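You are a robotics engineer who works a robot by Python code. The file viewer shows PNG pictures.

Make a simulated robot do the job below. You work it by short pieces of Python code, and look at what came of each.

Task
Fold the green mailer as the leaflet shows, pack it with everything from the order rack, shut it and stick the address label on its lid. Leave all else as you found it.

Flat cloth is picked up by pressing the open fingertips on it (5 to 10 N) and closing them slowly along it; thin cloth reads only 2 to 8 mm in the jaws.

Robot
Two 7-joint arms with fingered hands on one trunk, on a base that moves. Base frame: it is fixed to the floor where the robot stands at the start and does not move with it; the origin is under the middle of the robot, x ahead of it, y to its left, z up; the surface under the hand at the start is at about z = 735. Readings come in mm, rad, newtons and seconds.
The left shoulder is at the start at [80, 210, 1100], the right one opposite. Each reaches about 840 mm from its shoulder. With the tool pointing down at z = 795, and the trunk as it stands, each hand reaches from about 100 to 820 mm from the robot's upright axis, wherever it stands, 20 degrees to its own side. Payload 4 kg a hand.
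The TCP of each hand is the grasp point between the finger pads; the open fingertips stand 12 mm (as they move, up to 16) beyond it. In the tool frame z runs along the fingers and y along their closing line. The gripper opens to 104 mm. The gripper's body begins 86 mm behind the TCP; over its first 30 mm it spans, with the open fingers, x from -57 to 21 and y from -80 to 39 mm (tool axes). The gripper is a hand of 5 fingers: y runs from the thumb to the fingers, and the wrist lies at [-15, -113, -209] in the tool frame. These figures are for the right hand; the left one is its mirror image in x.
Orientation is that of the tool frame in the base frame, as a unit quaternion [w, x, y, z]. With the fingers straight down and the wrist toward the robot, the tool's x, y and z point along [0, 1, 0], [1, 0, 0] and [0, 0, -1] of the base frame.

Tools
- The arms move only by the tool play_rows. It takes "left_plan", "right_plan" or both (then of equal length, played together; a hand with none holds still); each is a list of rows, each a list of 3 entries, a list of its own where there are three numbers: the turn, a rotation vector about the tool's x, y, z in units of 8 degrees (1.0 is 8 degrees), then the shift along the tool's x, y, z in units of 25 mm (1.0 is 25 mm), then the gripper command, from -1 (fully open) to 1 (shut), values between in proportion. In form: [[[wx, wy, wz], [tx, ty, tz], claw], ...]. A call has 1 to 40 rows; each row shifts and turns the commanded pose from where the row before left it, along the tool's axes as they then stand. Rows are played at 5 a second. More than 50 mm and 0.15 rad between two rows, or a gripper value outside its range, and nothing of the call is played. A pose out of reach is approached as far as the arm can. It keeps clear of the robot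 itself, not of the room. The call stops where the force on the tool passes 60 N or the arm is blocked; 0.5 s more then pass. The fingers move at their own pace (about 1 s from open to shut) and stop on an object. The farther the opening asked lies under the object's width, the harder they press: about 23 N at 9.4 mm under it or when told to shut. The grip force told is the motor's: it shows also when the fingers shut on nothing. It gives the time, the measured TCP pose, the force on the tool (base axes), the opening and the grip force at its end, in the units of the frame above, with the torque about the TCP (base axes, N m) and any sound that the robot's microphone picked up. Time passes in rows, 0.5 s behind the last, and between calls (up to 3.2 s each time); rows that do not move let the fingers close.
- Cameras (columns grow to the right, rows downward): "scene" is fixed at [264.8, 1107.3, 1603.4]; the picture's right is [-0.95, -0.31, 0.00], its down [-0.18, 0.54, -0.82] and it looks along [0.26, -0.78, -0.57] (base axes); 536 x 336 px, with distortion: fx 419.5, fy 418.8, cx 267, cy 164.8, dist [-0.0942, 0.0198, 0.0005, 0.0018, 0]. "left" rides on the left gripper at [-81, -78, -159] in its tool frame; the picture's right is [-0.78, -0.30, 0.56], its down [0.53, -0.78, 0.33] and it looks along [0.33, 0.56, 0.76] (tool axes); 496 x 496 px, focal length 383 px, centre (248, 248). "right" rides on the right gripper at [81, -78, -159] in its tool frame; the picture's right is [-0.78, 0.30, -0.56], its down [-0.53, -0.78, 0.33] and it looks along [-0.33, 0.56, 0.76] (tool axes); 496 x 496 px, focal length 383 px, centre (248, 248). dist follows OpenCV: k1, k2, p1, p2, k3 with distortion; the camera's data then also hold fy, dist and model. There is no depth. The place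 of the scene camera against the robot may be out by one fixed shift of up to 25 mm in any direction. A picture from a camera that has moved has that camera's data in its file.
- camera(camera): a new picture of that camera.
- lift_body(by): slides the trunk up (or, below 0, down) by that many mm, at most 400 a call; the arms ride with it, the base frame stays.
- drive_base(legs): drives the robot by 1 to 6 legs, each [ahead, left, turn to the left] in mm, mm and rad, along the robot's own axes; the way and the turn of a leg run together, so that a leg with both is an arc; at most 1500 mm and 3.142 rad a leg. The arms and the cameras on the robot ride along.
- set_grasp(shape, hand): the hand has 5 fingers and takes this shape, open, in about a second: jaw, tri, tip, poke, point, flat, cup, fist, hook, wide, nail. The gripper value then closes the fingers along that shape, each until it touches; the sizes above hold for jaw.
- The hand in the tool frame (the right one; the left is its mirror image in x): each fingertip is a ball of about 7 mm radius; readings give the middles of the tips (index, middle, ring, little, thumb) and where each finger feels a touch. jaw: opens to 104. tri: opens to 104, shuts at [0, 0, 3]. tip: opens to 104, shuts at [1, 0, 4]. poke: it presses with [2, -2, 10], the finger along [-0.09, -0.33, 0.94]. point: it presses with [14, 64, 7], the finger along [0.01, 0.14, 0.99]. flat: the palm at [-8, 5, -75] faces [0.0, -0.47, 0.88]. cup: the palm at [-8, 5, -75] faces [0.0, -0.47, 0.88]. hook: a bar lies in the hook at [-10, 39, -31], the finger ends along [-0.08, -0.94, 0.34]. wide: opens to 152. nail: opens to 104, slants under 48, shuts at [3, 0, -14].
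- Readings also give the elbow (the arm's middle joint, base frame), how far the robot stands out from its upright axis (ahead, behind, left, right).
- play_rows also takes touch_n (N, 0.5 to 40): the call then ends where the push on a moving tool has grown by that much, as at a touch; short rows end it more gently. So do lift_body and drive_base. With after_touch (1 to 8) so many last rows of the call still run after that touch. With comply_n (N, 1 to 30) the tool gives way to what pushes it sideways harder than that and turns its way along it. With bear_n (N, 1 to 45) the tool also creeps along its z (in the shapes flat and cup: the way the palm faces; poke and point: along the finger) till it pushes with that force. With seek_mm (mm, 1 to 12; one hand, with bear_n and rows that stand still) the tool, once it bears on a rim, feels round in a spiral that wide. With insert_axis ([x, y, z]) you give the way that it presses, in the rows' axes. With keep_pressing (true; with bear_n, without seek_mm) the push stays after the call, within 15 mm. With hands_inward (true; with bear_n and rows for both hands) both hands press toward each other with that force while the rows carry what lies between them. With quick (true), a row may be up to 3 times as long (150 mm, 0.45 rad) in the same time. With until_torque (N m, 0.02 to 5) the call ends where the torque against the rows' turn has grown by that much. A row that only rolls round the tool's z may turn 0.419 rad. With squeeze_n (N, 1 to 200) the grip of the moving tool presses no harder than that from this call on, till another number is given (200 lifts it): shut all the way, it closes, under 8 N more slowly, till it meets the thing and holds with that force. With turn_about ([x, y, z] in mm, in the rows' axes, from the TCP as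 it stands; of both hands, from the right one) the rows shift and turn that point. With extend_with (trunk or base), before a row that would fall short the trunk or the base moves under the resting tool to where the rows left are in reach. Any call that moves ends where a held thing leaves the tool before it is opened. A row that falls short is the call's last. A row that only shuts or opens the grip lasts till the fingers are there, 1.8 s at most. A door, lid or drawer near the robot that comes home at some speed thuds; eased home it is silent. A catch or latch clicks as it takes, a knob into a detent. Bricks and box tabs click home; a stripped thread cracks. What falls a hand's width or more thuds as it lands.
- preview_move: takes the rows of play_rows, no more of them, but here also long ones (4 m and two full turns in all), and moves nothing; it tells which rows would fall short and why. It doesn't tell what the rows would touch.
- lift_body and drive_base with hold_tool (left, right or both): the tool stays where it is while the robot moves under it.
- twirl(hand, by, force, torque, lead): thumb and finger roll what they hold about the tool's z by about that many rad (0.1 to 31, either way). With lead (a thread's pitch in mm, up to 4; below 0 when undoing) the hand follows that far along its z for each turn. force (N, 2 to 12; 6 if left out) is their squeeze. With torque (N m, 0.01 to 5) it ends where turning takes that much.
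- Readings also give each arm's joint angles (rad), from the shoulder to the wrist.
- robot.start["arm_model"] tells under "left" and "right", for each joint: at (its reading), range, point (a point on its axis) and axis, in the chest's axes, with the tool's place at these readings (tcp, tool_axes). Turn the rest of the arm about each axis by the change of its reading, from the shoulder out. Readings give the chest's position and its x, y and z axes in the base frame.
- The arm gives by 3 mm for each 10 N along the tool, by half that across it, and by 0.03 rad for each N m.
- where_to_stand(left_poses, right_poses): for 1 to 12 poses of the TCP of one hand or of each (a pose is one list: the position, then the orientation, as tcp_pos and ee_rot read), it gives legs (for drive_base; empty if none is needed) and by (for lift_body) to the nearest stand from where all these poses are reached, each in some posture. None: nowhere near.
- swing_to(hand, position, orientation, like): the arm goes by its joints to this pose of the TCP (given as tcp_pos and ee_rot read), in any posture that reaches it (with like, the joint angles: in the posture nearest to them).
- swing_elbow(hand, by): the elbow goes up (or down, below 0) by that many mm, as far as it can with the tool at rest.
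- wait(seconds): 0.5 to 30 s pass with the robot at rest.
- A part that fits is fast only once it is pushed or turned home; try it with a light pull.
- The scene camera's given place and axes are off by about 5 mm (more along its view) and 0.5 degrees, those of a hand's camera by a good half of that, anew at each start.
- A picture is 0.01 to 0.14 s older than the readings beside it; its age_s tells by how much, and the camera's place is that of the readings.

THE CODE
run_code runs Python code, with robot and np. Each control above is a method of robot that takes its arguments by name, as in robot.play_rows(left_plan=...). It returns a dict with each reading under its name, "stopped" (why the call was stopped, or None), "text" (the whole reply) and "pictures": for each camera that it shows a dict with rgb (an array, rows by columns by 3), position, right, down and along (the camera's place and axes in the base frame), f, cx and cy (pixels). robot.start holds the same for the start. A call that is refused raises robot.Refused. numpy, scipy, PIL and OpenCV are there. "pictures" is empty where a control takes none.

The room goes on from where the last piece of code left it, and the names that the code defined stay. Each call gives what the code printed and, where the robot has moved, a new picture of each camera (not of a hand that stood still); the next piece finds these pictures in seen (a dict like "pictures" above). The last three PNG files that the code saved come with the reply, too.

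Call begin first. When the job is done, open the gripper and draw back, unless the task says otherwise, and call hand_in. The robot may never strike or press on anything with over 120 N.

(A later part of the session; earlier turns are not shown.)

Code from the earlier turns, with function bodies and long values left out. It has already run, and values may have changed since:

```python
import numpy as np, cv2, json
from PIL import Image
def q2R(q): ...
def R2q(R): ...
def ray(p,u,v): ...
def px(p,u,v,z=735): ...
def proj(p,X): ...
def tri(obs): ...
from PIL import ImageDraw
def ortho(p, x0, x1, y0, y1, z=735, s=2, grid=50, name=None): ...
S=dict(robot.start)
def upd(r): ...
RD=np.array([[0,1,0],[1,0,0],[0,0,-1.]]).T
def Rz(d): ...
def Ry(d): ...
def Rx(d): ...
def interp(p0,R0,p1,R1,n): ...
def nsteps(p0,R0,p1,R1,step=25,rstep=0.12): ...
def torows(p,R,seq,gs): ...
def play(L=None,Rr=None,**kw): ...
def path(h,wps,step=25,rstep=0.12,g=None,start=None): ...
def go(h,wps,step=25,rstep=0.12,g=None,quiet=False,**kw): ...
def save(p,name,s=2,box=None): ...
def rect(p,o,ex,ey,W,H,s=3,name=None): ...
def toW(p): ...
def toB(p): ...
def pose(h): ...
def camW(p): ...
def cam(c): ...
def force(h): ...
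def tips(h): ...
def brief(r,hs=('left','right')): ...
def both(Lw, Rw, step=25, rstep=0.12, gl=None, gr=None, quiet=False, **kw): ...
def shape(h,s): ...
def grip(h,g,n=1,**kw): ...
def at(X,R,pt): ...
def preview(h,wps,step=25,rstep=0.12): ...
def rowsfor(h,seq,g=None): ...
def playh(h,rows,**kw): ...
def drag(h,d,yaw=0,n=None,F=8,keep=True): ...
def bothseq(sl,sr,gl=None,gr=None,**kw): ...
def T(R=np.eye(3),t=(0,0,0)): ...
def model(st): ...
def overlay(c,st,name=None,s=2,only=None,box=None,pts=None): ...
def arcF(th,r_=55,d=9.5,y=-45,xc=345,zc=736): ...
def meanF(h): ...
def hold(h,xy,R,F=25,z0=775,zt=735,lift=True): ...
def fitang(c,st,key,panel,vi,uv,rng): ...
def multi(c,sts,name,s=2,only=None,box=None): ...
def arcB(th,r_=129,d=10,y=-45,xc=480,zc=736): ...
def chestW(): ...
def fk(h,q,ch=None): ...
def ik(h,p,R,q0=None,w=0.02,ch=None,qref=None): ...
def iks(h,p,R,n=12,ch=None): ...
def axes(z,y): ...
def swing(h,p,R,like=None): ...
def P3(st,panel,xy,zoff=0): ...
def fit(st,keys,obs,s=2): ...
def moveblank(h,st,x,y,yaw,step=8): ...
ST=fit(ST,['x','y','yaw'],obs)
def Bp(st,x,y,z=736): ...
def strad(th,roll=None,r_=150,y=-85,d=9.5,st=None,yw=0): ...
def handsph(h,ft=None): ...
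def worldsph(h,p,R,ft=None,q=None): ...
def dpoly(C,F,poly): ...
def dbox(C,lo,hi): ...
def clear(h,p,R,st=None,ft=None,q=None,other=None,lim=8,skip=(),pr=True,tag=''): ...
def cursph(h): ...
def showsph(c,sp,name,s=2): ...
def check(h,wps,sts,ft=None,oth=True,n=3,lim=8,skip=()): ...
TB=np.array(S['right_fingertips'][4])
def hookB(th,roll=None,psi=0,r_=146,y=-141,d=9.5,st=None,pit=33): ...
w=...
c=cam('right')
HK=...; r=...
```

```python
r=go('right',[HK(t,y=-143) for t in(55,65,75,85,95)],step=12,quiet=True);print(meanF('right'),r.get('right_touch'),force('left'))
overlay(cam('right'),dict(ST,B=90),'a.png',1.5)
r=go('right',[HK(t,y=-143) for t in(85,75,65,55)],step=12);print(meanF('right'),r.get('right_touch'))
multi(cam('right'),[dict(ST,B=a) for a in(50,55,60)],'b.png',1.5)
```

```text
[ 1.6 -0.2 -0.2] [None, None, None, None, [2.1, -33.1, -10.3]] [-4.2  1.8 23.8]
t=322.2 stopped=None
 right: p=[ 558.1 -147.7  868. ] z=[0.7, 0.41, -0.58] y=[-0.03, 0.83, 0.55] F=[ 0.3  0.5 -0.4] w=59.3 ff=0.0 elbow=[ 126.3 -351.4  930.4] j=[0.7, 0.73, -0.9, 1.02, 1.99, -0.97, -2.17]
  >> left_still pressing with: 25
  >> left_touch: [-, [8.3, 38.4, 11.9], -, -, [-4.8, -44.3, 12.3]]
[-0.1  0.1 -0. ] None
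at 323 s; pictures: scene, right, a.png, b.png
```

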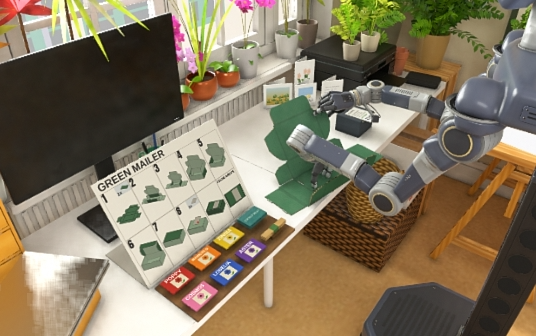

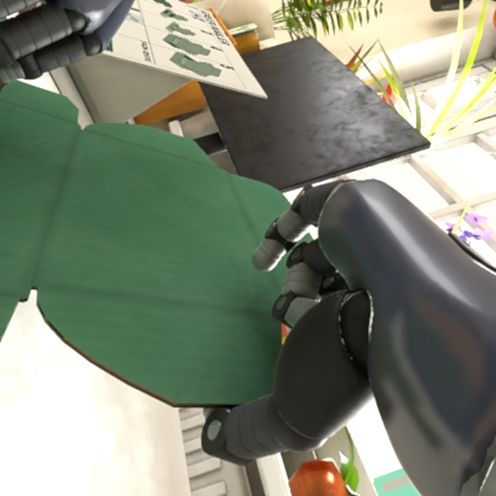

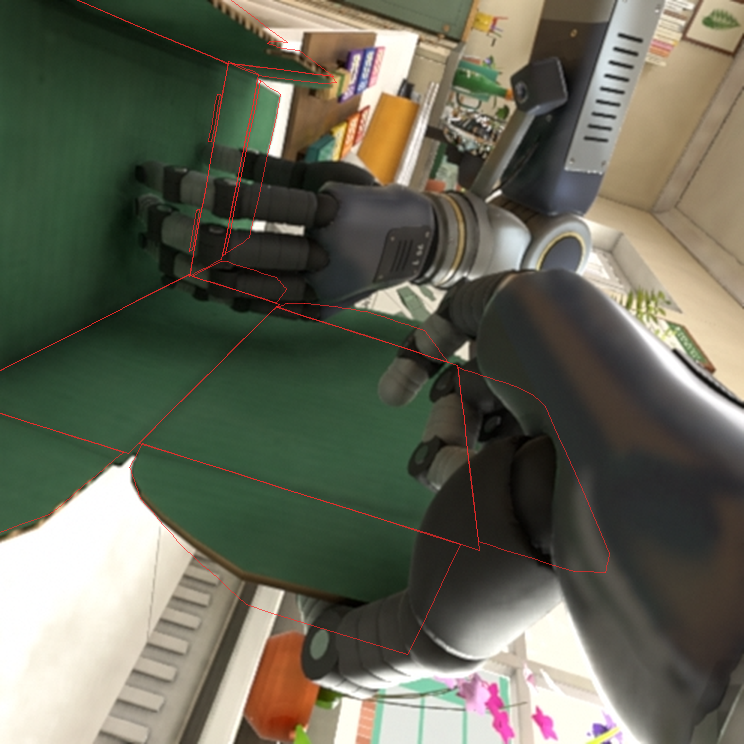

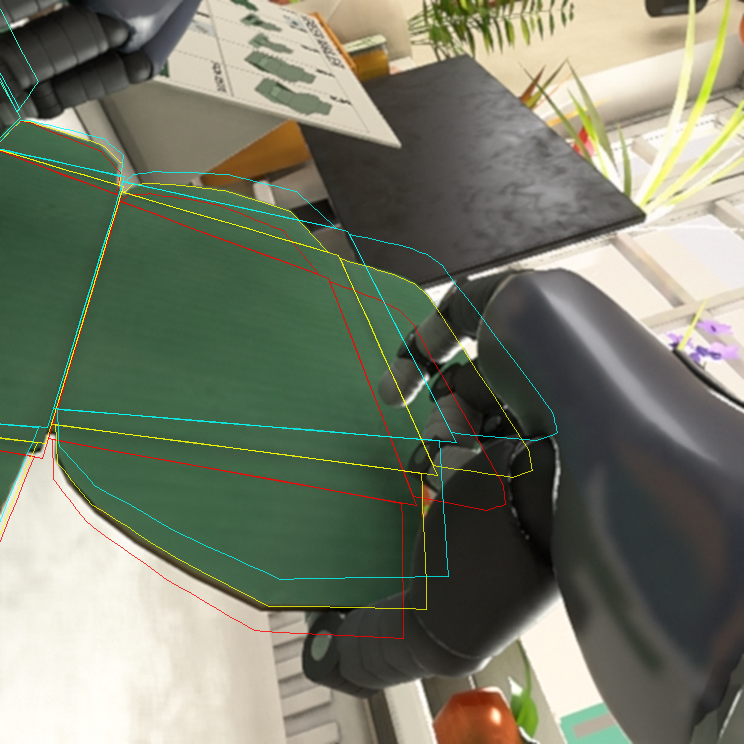

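```python
ST.update(B=55)
FTJ={}
FTJ[-0.2]=np.array([[-5.6,38.2,4.5],[11.1,37.7,4.1],[27,39.5,.5],[42.9,40.2,-12.3],[.1,-38.4,2.7]])
for (bx,by,yw) in[(0,195,-30),(0,200,-45),(5,205,-60),(0,190,-20)]:
    R=Rz(ST['yaw']+yw)@RD;p=Bp(ST,bx,by,749.5);q=ik('left',p,R);print((bx,by,yw),p,q[4])
    for a in(100,120,137):clear('left',p,R,dict(ST,B=a),FTJ[-0.2],q[0],skip=('base','SL','bL','IL'),lim=10,tag=a)
```

```text
(0, 195, -30) [458.  178.9 749.5] 0.9190849832969485
100 table/index3:2 table/middle3:2 table/thumb3:3 BL/middle2:-1 BL/middle1:-1 BL/index2:10
120 table/index3:2 table/middle3:2 table/thumb3:3 BL/index2:-5 BL/index1:-5 BL/middle2:2
137 table/index3:2 table/middle3:2 table/thumb3:3 BL/index2:-7 BL/index3:-4 BL/index1:4
(0, 200, -45) [458.9 183.8 749.5] 0.8958772169655536
100 table/index3:2 table/middle3:2 table/thumb3:3 BL/middle2:0 BL/middle1:0 BL/ring2:4
120 table/index3:2 table/middle3:2 table/thumb3:3 BL/middle2:-5 BL/middle1:-5 BL/index2:2
137 table/index3:2 table/middle3:2 table/thumb3:3 BL/index2:-8 BL/middle2:-2 BL/middle3:-1
(5, 205, -60) [464.7 187.9 749.5] 0.8137948537409119
100 table/index3:2 table/middle3:2 table/thumb3:3 BL/ring2:-4 BL/ring1:-4 BL/middle2:5
120 table/index3:2 table/middle3:2 table/thumb3:3 BL/middle2:-10 BL/middle1:-10 BL/ring2:0
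137 table/index3:2 table/middle3:2 table/thumb3:3 BL/middle2:-5 BL/middle3:-4 BL/index2:-3
(0, 190, -20) [457.1 174.  749.5] 0.9111338136508973
100 table/index3:2 table/middle3:2 table/thumb3:3 BL/middle2:4 BL/middle1:4 BL/index2:6
120 table/index3:2 table/middle3:2 table/thumb3:3 BL/index2:-6 BL/index1:-6 BL/index3:4
137 table/index3:2 table/middle3:2 table/thumb3:3 BL/index2:-6 BL/index3:-5 BL/index1:6
at 323 s; pictures: none, as the robot has not moved
```

```python
R=Rz(ST['yaw']-20)@RD;p=Bp(ST,-5,210,749.5)
for a in(100,120,137):clear('left',p,R,dict(ST,B=a),FTJ[-0.2],ik('left',p,R)[0],skip=('base','SL','bL','IL'),lim=12,tag=a)
p0,R0=pose('left')
w=[(p0+[0,0,12],R0),(p0+[0,30,90],R0),(p+[0,0,80],R),(p+[0,0,25],R)]
check('left',w,ST,skip=('base',))
r=go('left',w,step=18,quiet=True)
r=hold('left',p[:2],R,30)
overlay(cam('right'),ST,'a.png',1.5);overlay(cam('left'),ST,'b.png',1.5)
```

```text
100 table/index3:2 table/middle3:2 table/thumb3:3
120 table/index3:2 table/middle3:2 table/thumb3:3
137 table/index3:2 table/middle3:2 table/thumb3:3 BL/index2:12
0 [423.3  37.  761.8] err 0 mar 0.78 table/middle3:6 table/index3:7
1 [423.3  67.  839.8] err 0 mar 0.73 clear
2 [455.8 194.6 829.5] err 0 mar 0.88 clear
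3 [455.8 194.6 774.5] err 0 mar 0.91 clear
t=332.0 stopped=None
 left: p=[458.4 192.5 749.7] z=[0.01, 0.0, -1.0] y=[0.87, -0.5, 0.01] F=[-3.  -1.2 30. ] w=63.3 ff=0.0 elbow=[ 86.9 182.3 879. ] j=[-0.14, 0.4, 0.42, 1.41, 0.3, -1.31, -0.82]
  >> left_mean force: [-2.16, -0.15, 22.21]
  >> left_still pressing with: 30
  >> left_touch: [[-10.4, 40.2, 12.0], [8.7, 36.1, 12.7], -, -, [-4.1, -46.2, 11.5]]
  >> right_mean force: [0.6, -0.13, -0.14]
[[487.2 167.6 746.3]
 [495.7 183.8 745.9]
 [505.  195.7 749.6]
 [513.4 209.2 762.5]
 [422.7 212.3 746.6]]
at 332 s; pictures: scene, left, a.png, b.png
```

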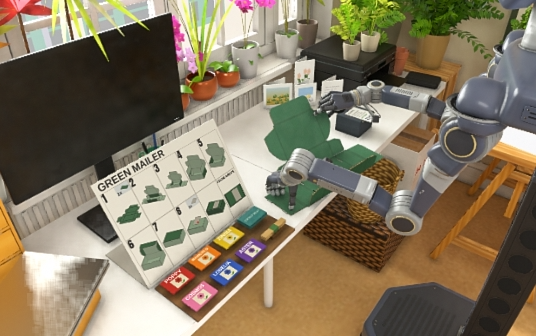

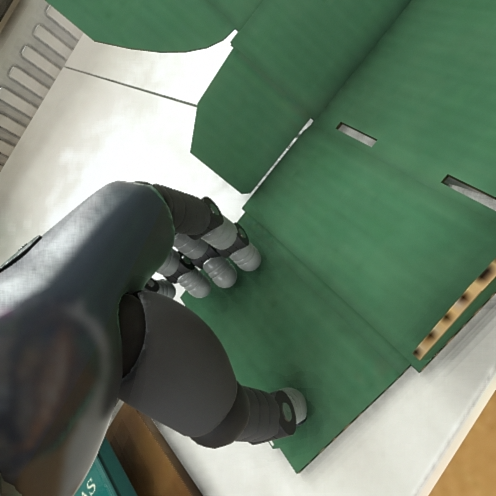

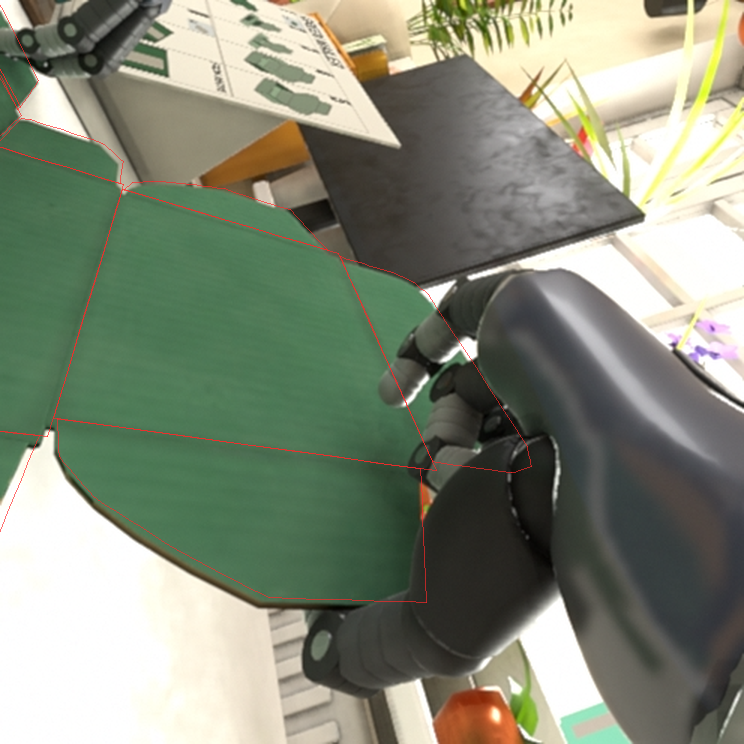

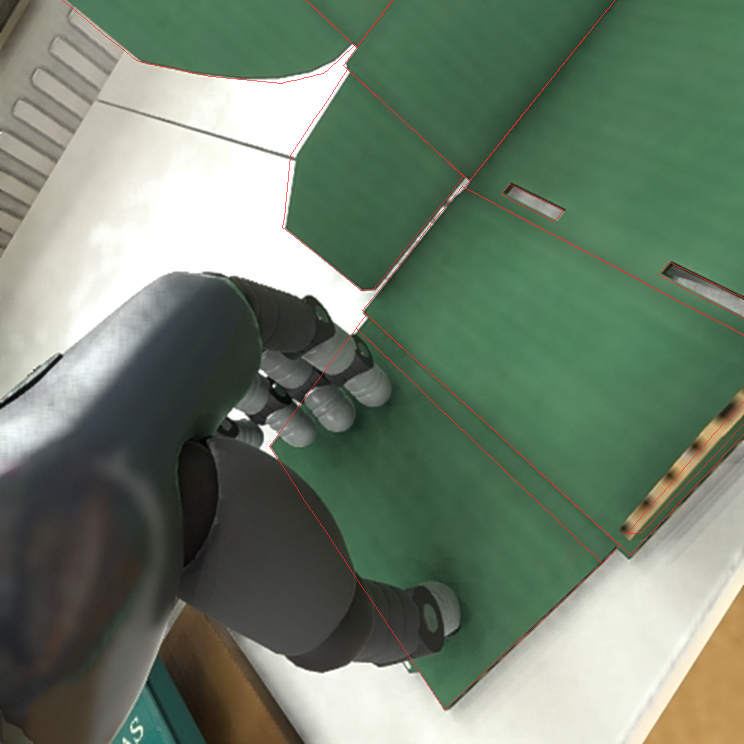

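```python
angs=[70,85,100,115,125,134]
w=[HK(t,y=-142) for t in angs]
check('right',w,[dict(ST,B=a-6,lid=8) for a in angs],skip=('DR',))
preview('right',w)
r=go('right',w[:4],step=12);print(meanF('right'),r.get('right_touch'),force('left'))
multi(cam('left'),[dict(ST,B=a) for a in(105,110,115)],'a.png',2,only=['B','BL','slot01','slot11','slot0-1']);overlay(cam('right'),dict(ST,B=109,lid=8),'b.png',1.5)
```

```text
0 [ 518.9 -138.5  882. ] err 0 mar 0.74 lid/index3:-7 lid/middle2:-2 lid/middle1:-2 tuck/middle2:6 tuck/middle1:6
1 [ 477.8 -131.1  885.3] err 0 mar 0.65 clear
2 [ 437.9 -124.8  878.2] err 0 mar 0.50 clear
3 [ 402.  -119.5  861.5] err 0 mar 0.19 clear
4 [ 381.  -115.7  848.1] err 0 mar 0.00 clear
5 [ 364.3 -112.7  833.1] err 7 mar 0.00 F/index2:6 F/index3:6
right hand would fall short: row 5, 6 (row 5: joint 7 at its end (1 is at the shoulder); short by 8.0 mm and 0.035 rad; another posture of the arm reaches the last pose; with extend_with the robot looks for a place from which the rows are in reach)
t=335.8 stopped=None
 right: p=[ 401.9 -119.1  862.8] z=[0.9, 0.36, -0.26] y=[-0.42, 0.88, -0.24] F=[ 0.5 -0.9  1.2] w=59.8 ff=0.1 elbow=[ -21.1 -277.2  871. ] j=[1.43, 0.22, -1.33, 1.76, 1.3, -1.24, -2.77]
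  >> left_still pressing with: 30
  >> left_touch: [[-9.5, 41.0, 12.2], [8.7, 39.1, 11.7], -, -, [-4.3, -44.4, 11.1]]
  >> right_touch: [-, -, -, -, [2.0, -33.3, -9.9]]
[ 0.6 -0.5  0.9] [None, None, None, None, [2.0, -33.3, -9.9]] [-6.9  1.  31.2]
at 337 s; pictures: scene, right, a.png, b.png
```

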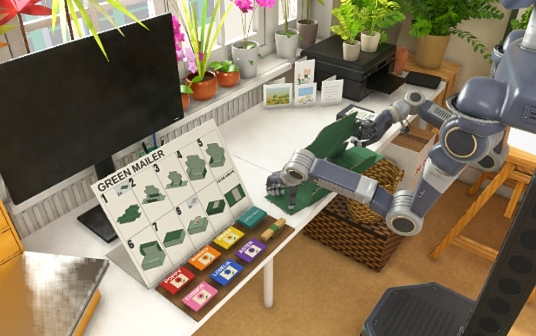

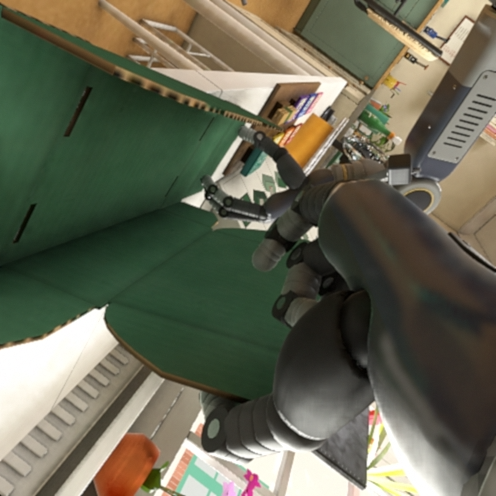

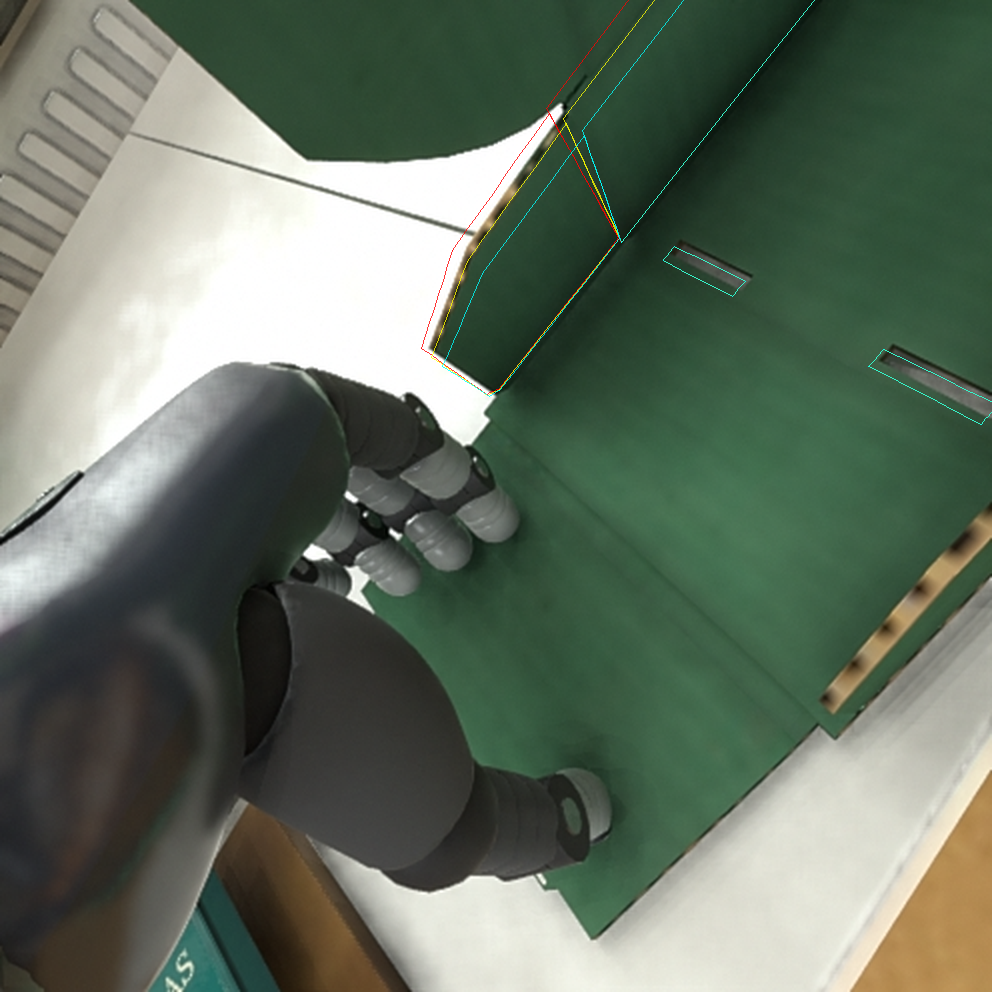

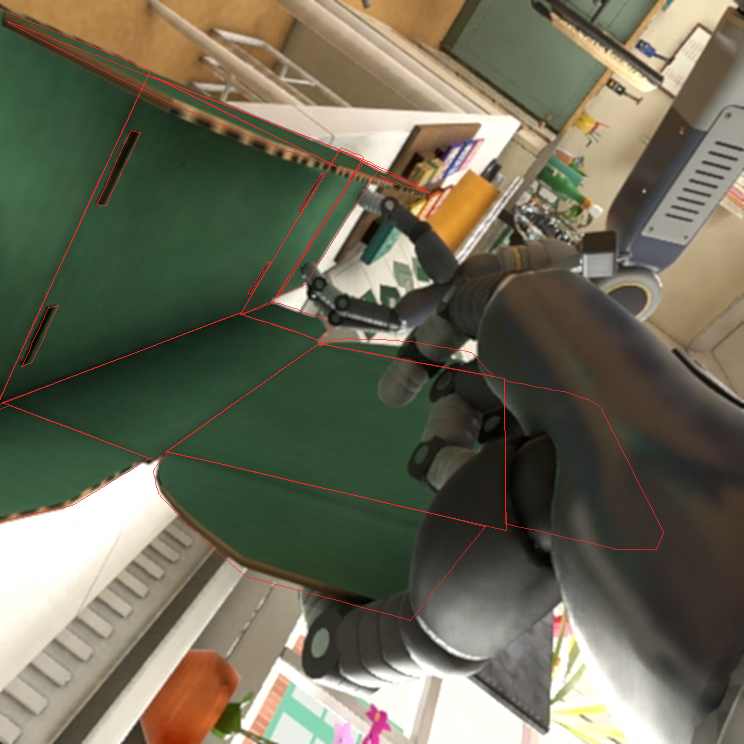

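```python
for ro,ps in[(88,-20),(90,-30),(92,-25),(85,-10)]:
    w=[hookB(125,(85+ro)/2,(ps-20)/2,y=-142),hookB(134,ro,ps,y=-142)];print(ro,ps)
    check('right',w,[dict(ST,B=a-6,lid=8,DR=6) for a in(125,134)],n=1);preview('right',w)
```

```text
88 -20
0 [ 379.8 -115.5  849.7] err 0 mar 0.07 DR/thumb3:1 DR/thumb2:1 DR/thumb1:4
1 [ 361.7 -112.3  835.9] err 0 mar 0.00 DR/thumb3:1 DR/thumb2:2 DR/thumb1:3
every row is in reach
90 -30
0 [ 379.6 -116.7  846.6] err 0 mar 0.29 DR/thumb2:1 DR/thumb3:1 DR/thumb1:3
1 [ 361.7 -114.9  829.8] err 0 mar 0.38 F/index2:3 F/index3:4 DR/thumb2:1 DR/thumb3:1 DR/thumb1:3
every row is in reach
92 -25
0 [ 380.  -116.1  847.8] err 0 mar 0.19 DR/thumb3:1 DR/thumb2:1 DR/thumb1:4
1 [ 362.5 -113.6  832. ] err 0 mar 0.09 F/index2:7 F/index3:7 DR/thumb3:1 DR/thumb2:1 DR/thumb1:3
every row is in reach
85 -10
0 [ 379.9 -114.6  853.1] err 0 mar 0.07 DR/thumb3:1 DR/thumb2:2 DR/thumb1:5
1 [ 361.9 -110.7  842.7] err 0 mar 0.00 lid/ring2:6 lid/ring1:6 tuck/ring2:7 tuck/ring1:7 DR/thumb3:1 DR/thumb2:2 DR/thumb1:4
every row is in reach
at 337 s; pictures: scene
```

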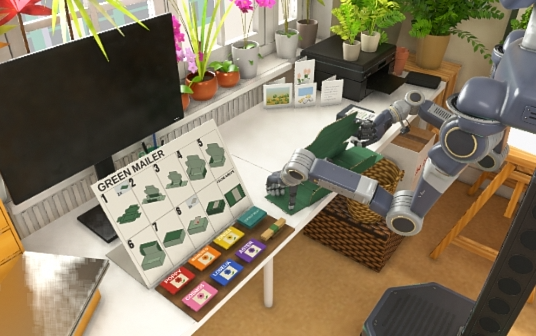

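```python
w=[hookB(125,86,-23,y=-142),hookB(134,88,-26,y=-142)]
r=go('right',w,step=8);print(meanF('right'),r.get('right_touch'),force('left'))
multi(cam('left'),[dict(ST,B=a) for a in(120,125,130)],'a.png',2,only=['B','BL','slot01','slot11','slot0-1'],box=(180,0,496,250))
r=go('right',[w[0]]+[HK(t,y=-142) for t in(115,100,90,80)],step=10);upd(robot.wait(seconds=3))
multi(cam('left'),[dict(ST,B=a) for a in(85,90,95)],'b.png',2,only=['B','BL','DL','slot01','slot11','slot0-1'])
multi(cam('right'),[dict(ST,B=a) for a in(85,90,95)],'c.png',2)
```

```text
t=339.7 stopped=None
 right: p=[ 360.6 -114.4  829.6] z=[0.9, 0.33, -0.27] y=[-0.41, 0.84, -0.35] F=[-0.3  0.3  0.6] w=59.8 ff=0.0 elbow=[ -54.2 -175.9  866.8] j=[0.96, -0.14, -0.65, 1.86, 1.0, -1.45, -3.01]
  >> left_still pressing with: 30
  >> left_touch: [-, [8.2, 38.7, 12.3], -, -, [-3.9, -40.9, 10.6]]
  >> right_touch: [-, -, -, -, [3.9, -33.1, -7.6]]
[ 0.7 -0.4  1. ] [None, None, None, None, [3.9, -33.1, -7.6]] [-1.9  0.1 30.2]
t=344.4 stopped=None
 right: p=[ 491.8 -135.   884.6] z=[0.78, 0.42, -0.47] y=[-0.32, 0.91, 0.28] F=[-0.6  0.2 -0.4] w=59.2 ff=0.0 elbow=[  81.7 -301.5  889.6] j=[0.68, 0.5, -0.6, 1.35, 1.56, -1.25, -2.32]
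  >> left_still pressing with: 30
  >> left_touch: [-, [7.5, 38.1, 12.7], -, -, [-4.5, -43.0, 10.6]]
at 347 s; pictures: scene, right, a.png, b.png, c.png
```

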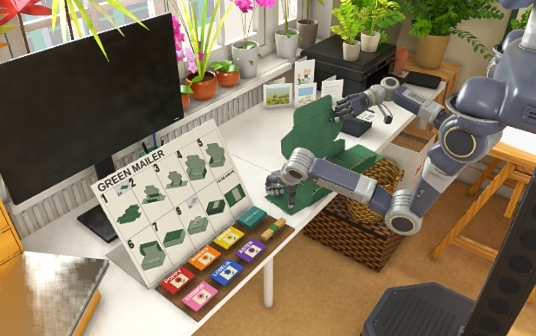

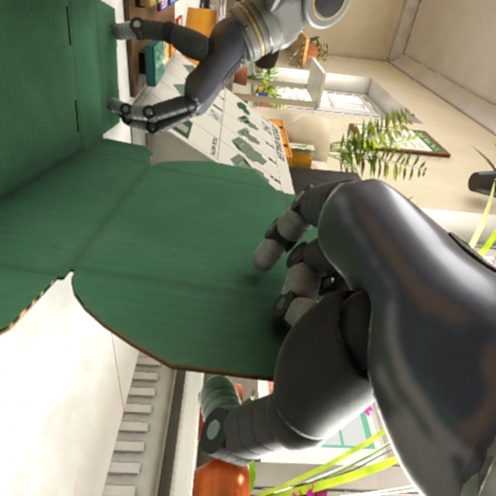

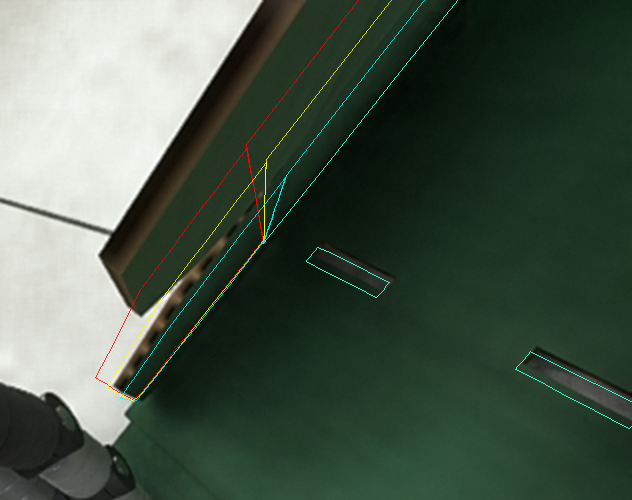

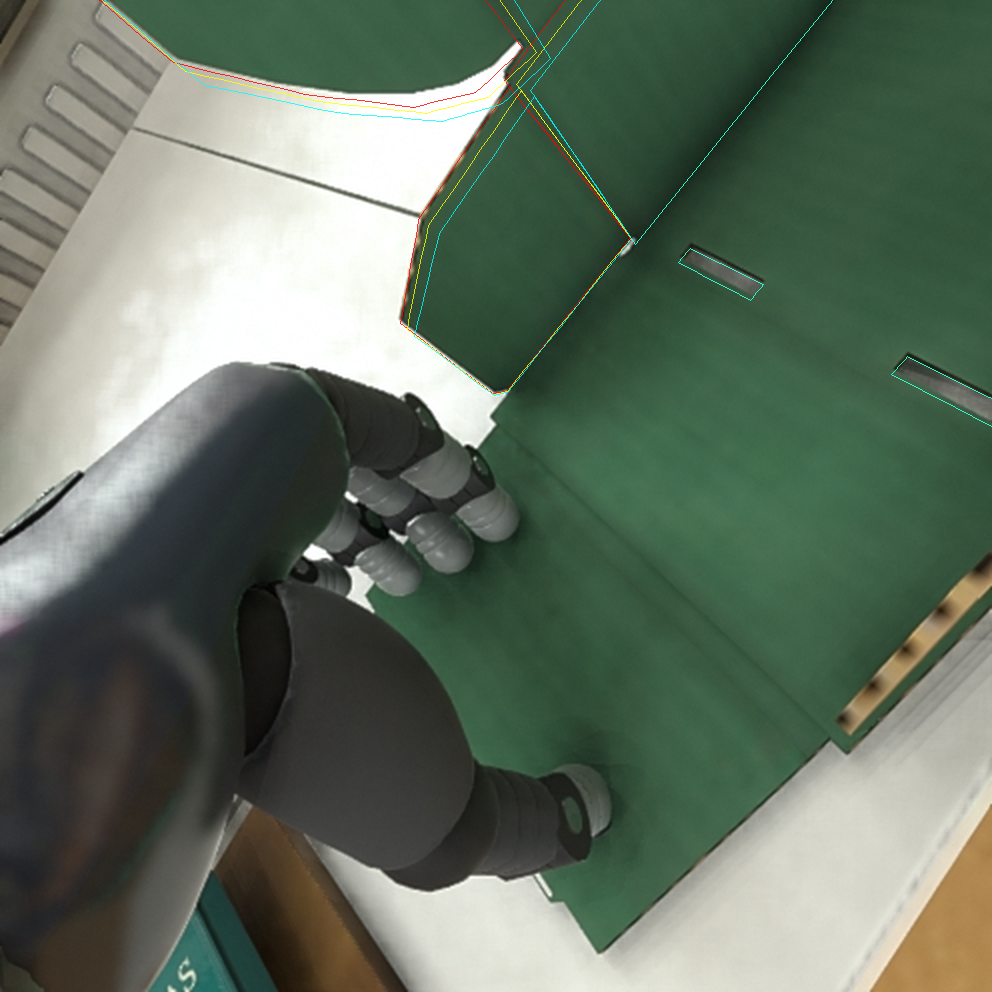

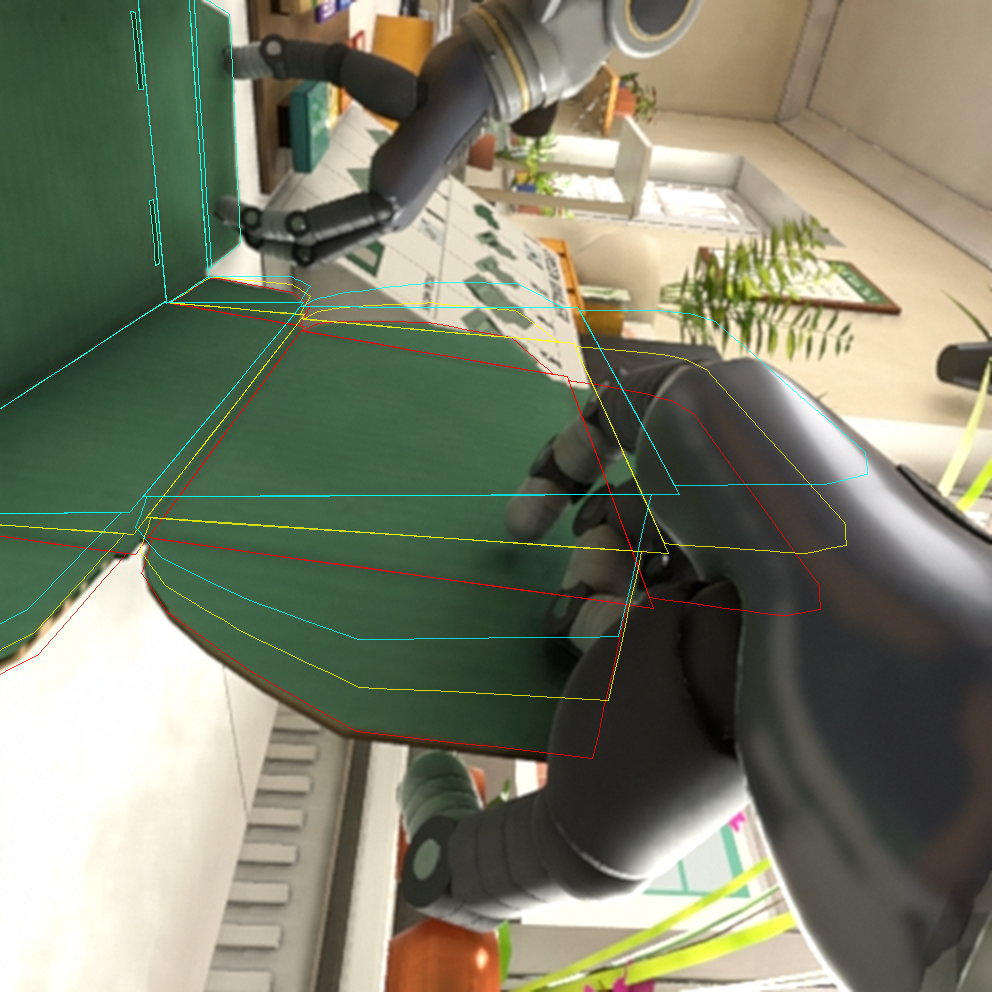

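```python
p,R=HK(85,y=-142);p2,R2=HK(85,y=-235)
w=[(p,R),(p2,R2),([400,-230,890],Rz(45)@Ry(-25)@RD)]
ST.update(B=87)
check('right',w,ST)
r=go('right',w,step=15)
cr=cam('right');multi(cr,[dict(ST,B=a,F=a-5) for a in(85,90)],'a.png',2)
multi(cam('left'),[dict(ST,B=a,F=a-5) for a in(85,90)],'b.png',2)
```

```text
0 [ 477.8 -131.1  885.3] err 0 mar 0.64 lid/index3:3 lid/ring1:4 lid/ring2:4 DR/middle2:1 DR/middle3:2 DR/ring2:3 DR/thumb2:1 DR/thumb1:6 DR/thumb3:5
1 [ 461.3 -222.6  885.3] err 0 mar 0.54 clear
2 [ 400. -230.  890.] err 0 mar 0.62 clear
t=352.0 stopped=None
 right: p=[ 399.3 -229.2  890.4] z=[0.3, 0.29, -0.91] y=[0.64, 0.64, 0.42] F=[-0.3 -0.1 -0.2] w=59.2 ff=0.1 elbow=[  33.5 -293.3  874.5] j=[0.94, 0.36, -0.54, 1.76, 1.13, -1.45, -0.93]
  >> left_still pressing with: 30
  >> left_touch: [[-10.2, 41.3, 12.2], [8.2, 38.0, 12.3], -, -, [-3.9, -44.5, 11.3]]
at 352 s; pictures: scene, right, a.png, b.png
```

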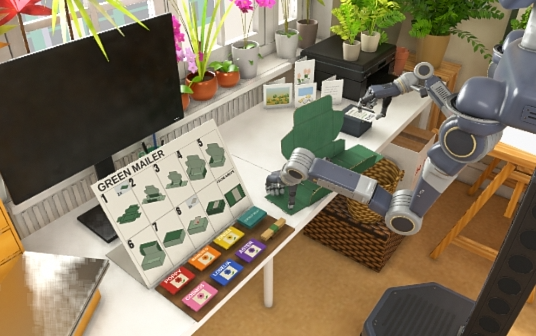

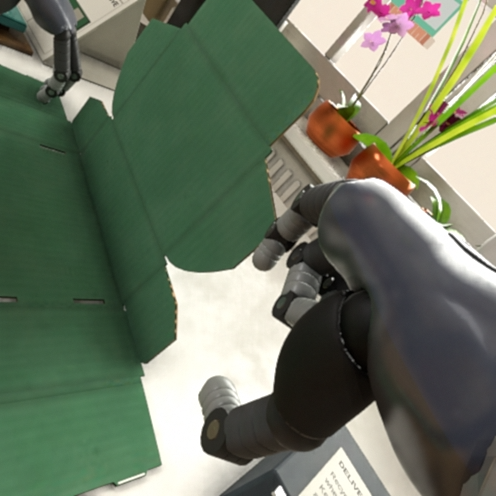

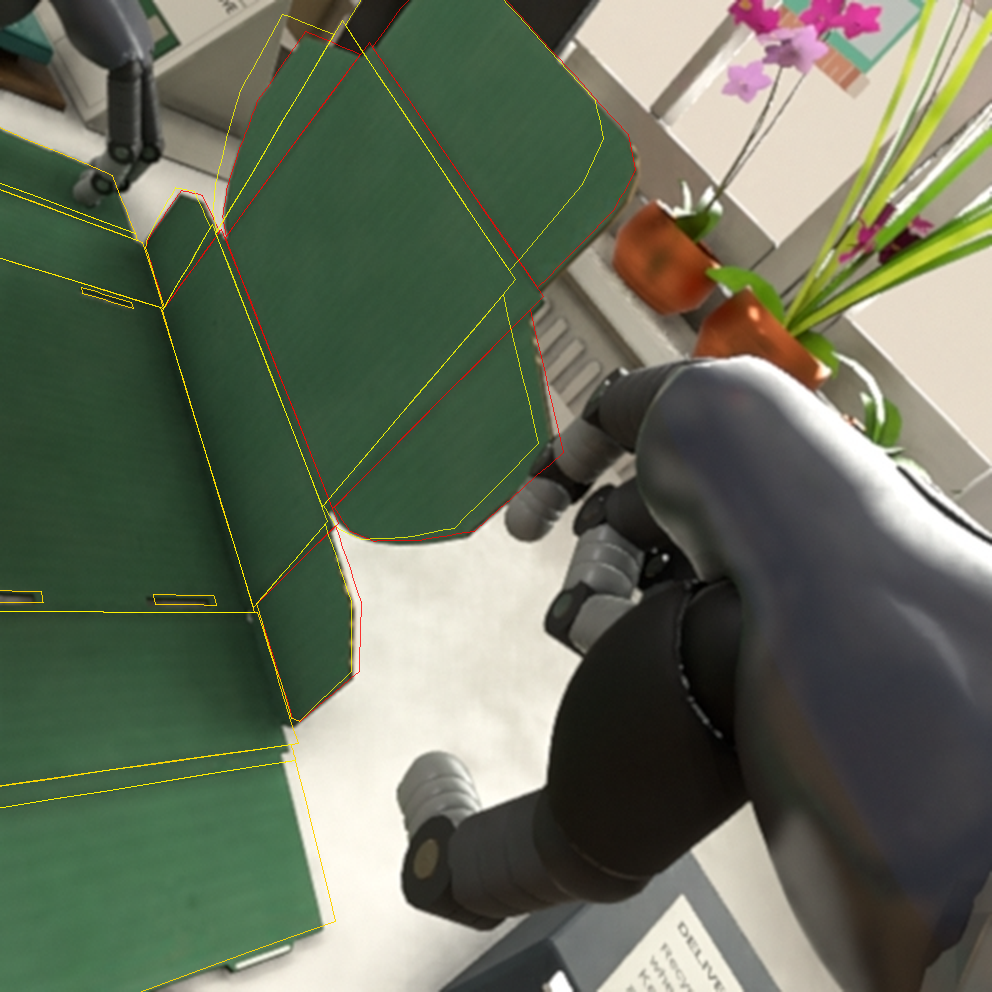

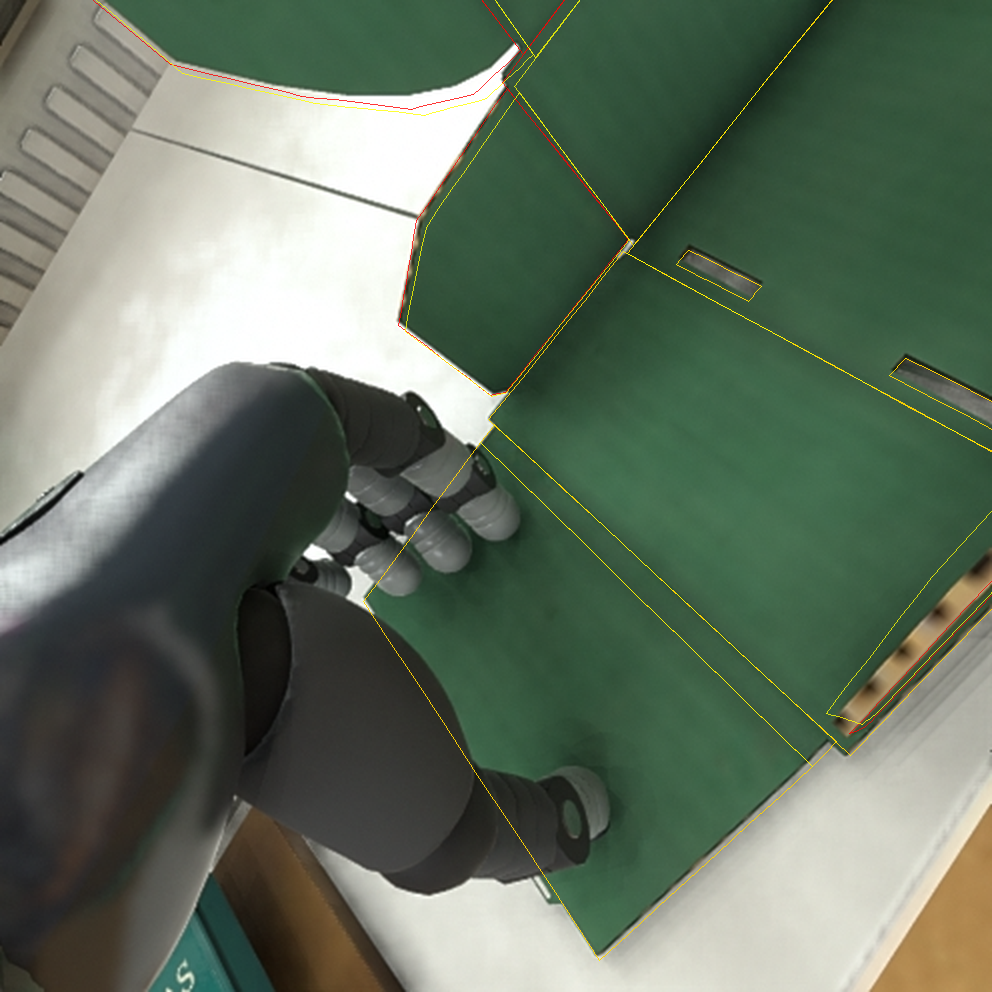

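```python
upd(robot.wait(seconds=30))
multi(cam('right'),[dict(ST,B=a,F=a-5) for a in(85,)],'a.png',1.5)
ST.update(B=85,x=423,F=82)
w=[HK(82,y=-235),HK(82,y=-142)]
r=go('right',w,step=15,quiet=True)
w=[HK(t,y=-142) for t in(90,100,115)]+[hookB(125,86,-25,y=-142),hookB(133,88,-28,y=-142),hookB(139,90,-27,y=-142,r_=150)]
check('right',w[-2:],dict(ST,B=132,lid=8,DR=6),n=1);preview('right',w)
```

```text
0 [ 362.6 -114.6  833. ] err 0 mar 0.06 lid/ring2:0 lid/ring1:0 lid/little2:4 tuck/little1:-1 tuck/little2:-1 tuck/ring2:2 DR/middle2:-3 DR/middle3:-2 DR/ring2:-1
1 [ 349.1 -111.9  825.4] err 0 mar 0.09 F/index3:4 DR/thumb3:-2 DR/thumb2:1 DR/thumb1:6
every row is in reach
at 386 s; pictures: scene, right, a.png
```

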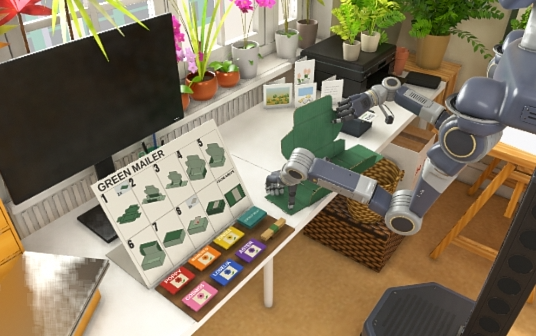

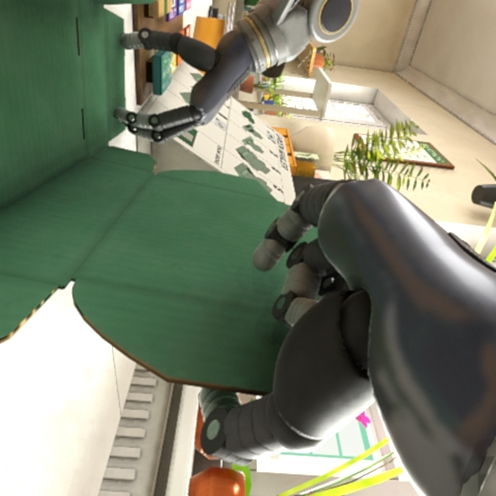

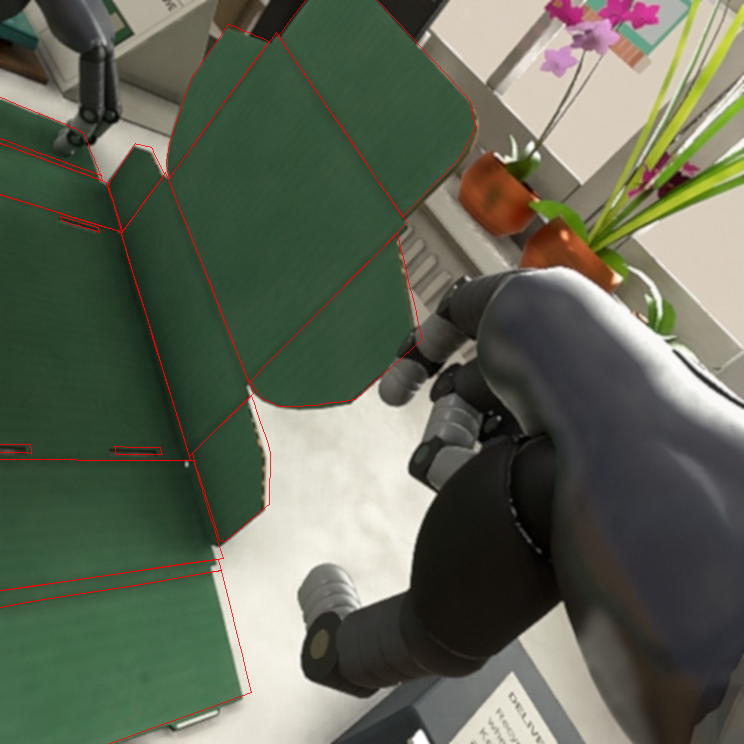

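```python
r=go('right',w,step=10);print(meanF('right'),r.get('right_touch'),force('left'))
multi(cam('left'),[dict(ST,B=a) for a in(125,130,135)],'a.png',2,only=['B','BL','slot01','slot11','slot0-1'],box=(180,0,496,250))
r=go('right',w[:-1][::-1][:-1]+[HK(92,y=-142),HK(87,y=-150),HK(87,y=-235),([400,-230,890],Rz(45)@Ry(-25)@RD)],step=12)
multi(cam('right'),[dict(ST,B=a) for a in(85,90)],'b.png',2)
```

```text
t=391.7 stopped=None
 right: p=[ 351.4 -112.   825.9] z=[0.91, 0.33, -0.24] y=[-0.41, 0.83, -0.38] F=[ 1.5 -0.4  0.4] w=59.9 ff=0.0 elbow=[ -38.8 -439.2  962.7] j=[1.61, 0.81, -2.12, 1.89, 1.58, -0.52, -2.78]
  >> left_still pressing with: 30
  >> left_touch: [[-10.0, 40.7, 12.0], [7.1, 38.1, 11.5], -, -, [-3.9, -44.1, 11.8]]
  >> right_touch: [-, -, -, -, [3.9, -33.3, -7.9]]
[ 0.9 -0.5  0.6] [None, None, None, None, [3.9, -33.3, -7.9]] [ 1.  -1.1 28.6]
t=400.0 stopped=None
 right: p=[ 400.  -229.   889.6] z=[0.3, 0.3, -0.91] y=[0.64, 0.64, 0.42] F=[-1.1  0.1 -0.3] w=59.9 ff=0.1 elbow=[  13.1 -507.3 1095.7] j=[1.42, 1.32, -1.86, 1.76, 2.13, -0.44, -1.0]
  >> left_still pressing with: 30
  >> left_touch: [[-9.3, 41.9, 12.3], [8.7, 34.3, 11.4], -, -, [-5.4, -41.9, 10.8]]
at 400 s; pictures: scene, right, left, a.png, b.png
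```

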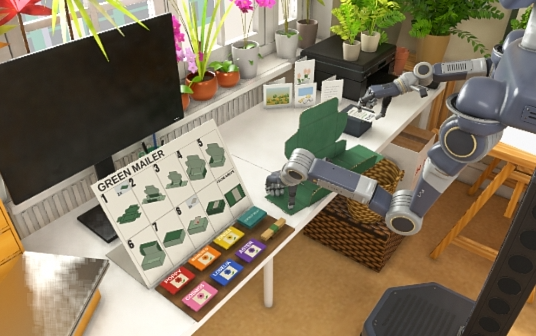

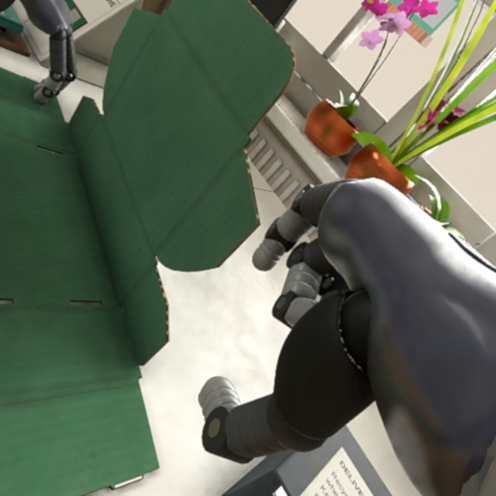

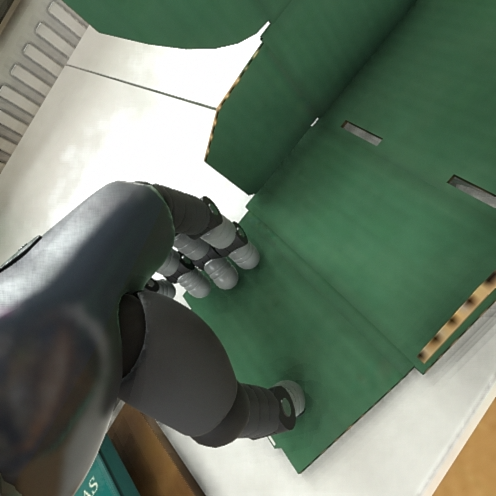

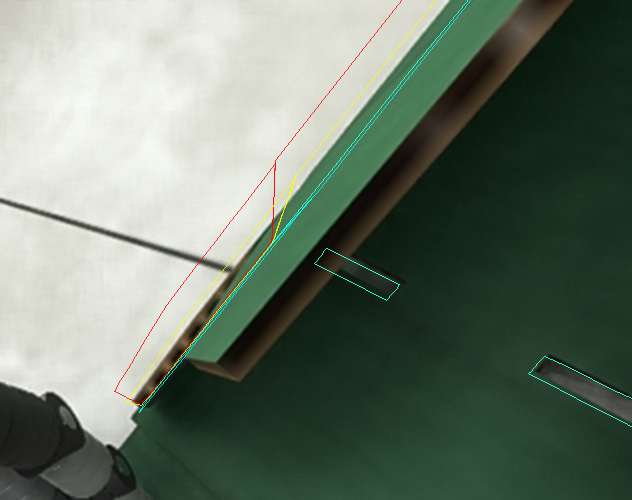

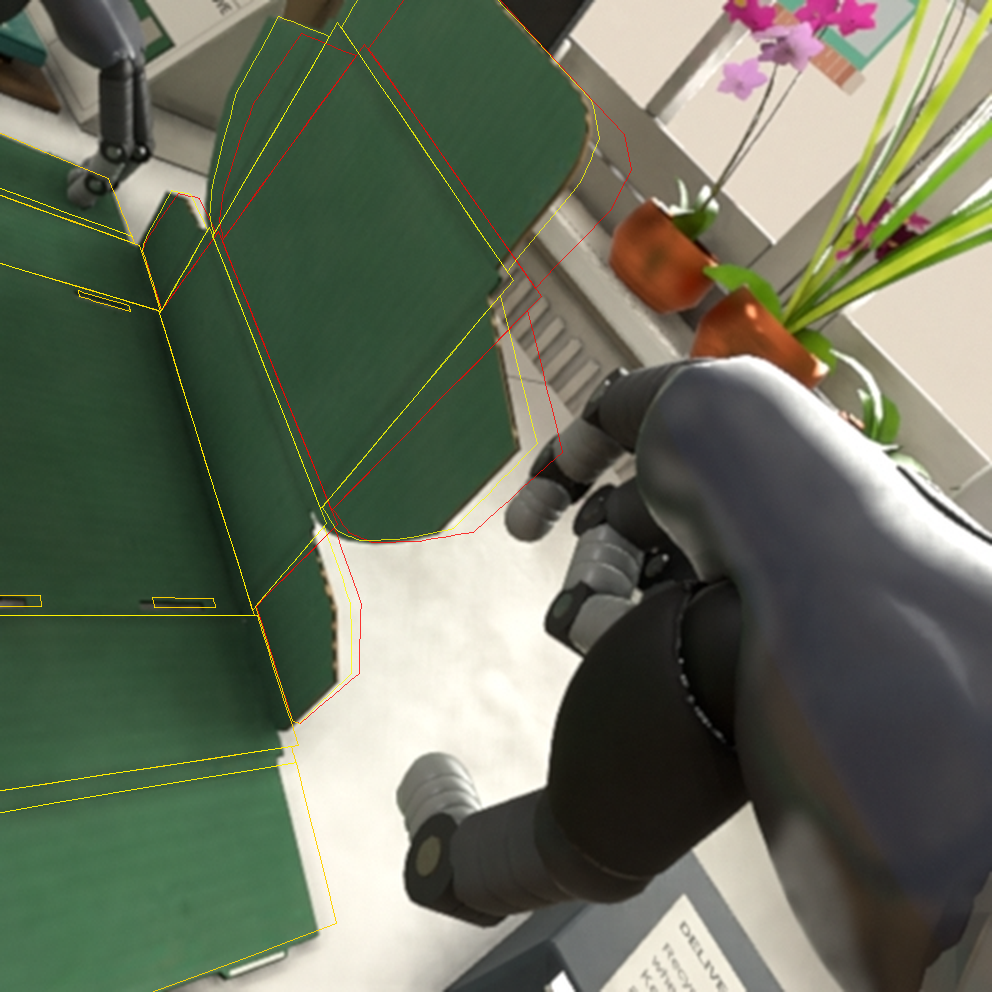

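```python
cr=cam('right');cl=cam('left')
ims=[]
for h,c in(('right',cr),('left',cl)):
    t=tips(h);I=overlay(c,None,s=4);d=ImageDraw.Draw(I,'RGBA');dep=(t-c['position'])@c['along'];uv=(proj(c,t)+.5)*4
    for (u,v),z in zip(uv,dep):
        k=8.3*c['f']/z*4;d.ellipse([u-k,v-k,u+k,v+k],outline=(255,0,0,255))
    ims.append(np.array(I.crop((640,880,1320,1840))))
    p,R=pose(h);print(R.T@(c['position']-p),np.round(R.T@c['along'],4))
Image.fromarray(np.hstack(ims)).save('a.png')
```

```text
[  80.3  -78.4 -159.5] [-0.3  0.6  0.8]
[ -81.   -78.2 -158.8] [0.3 0.6 0.8]
at 400 s; pictures: a.png
```

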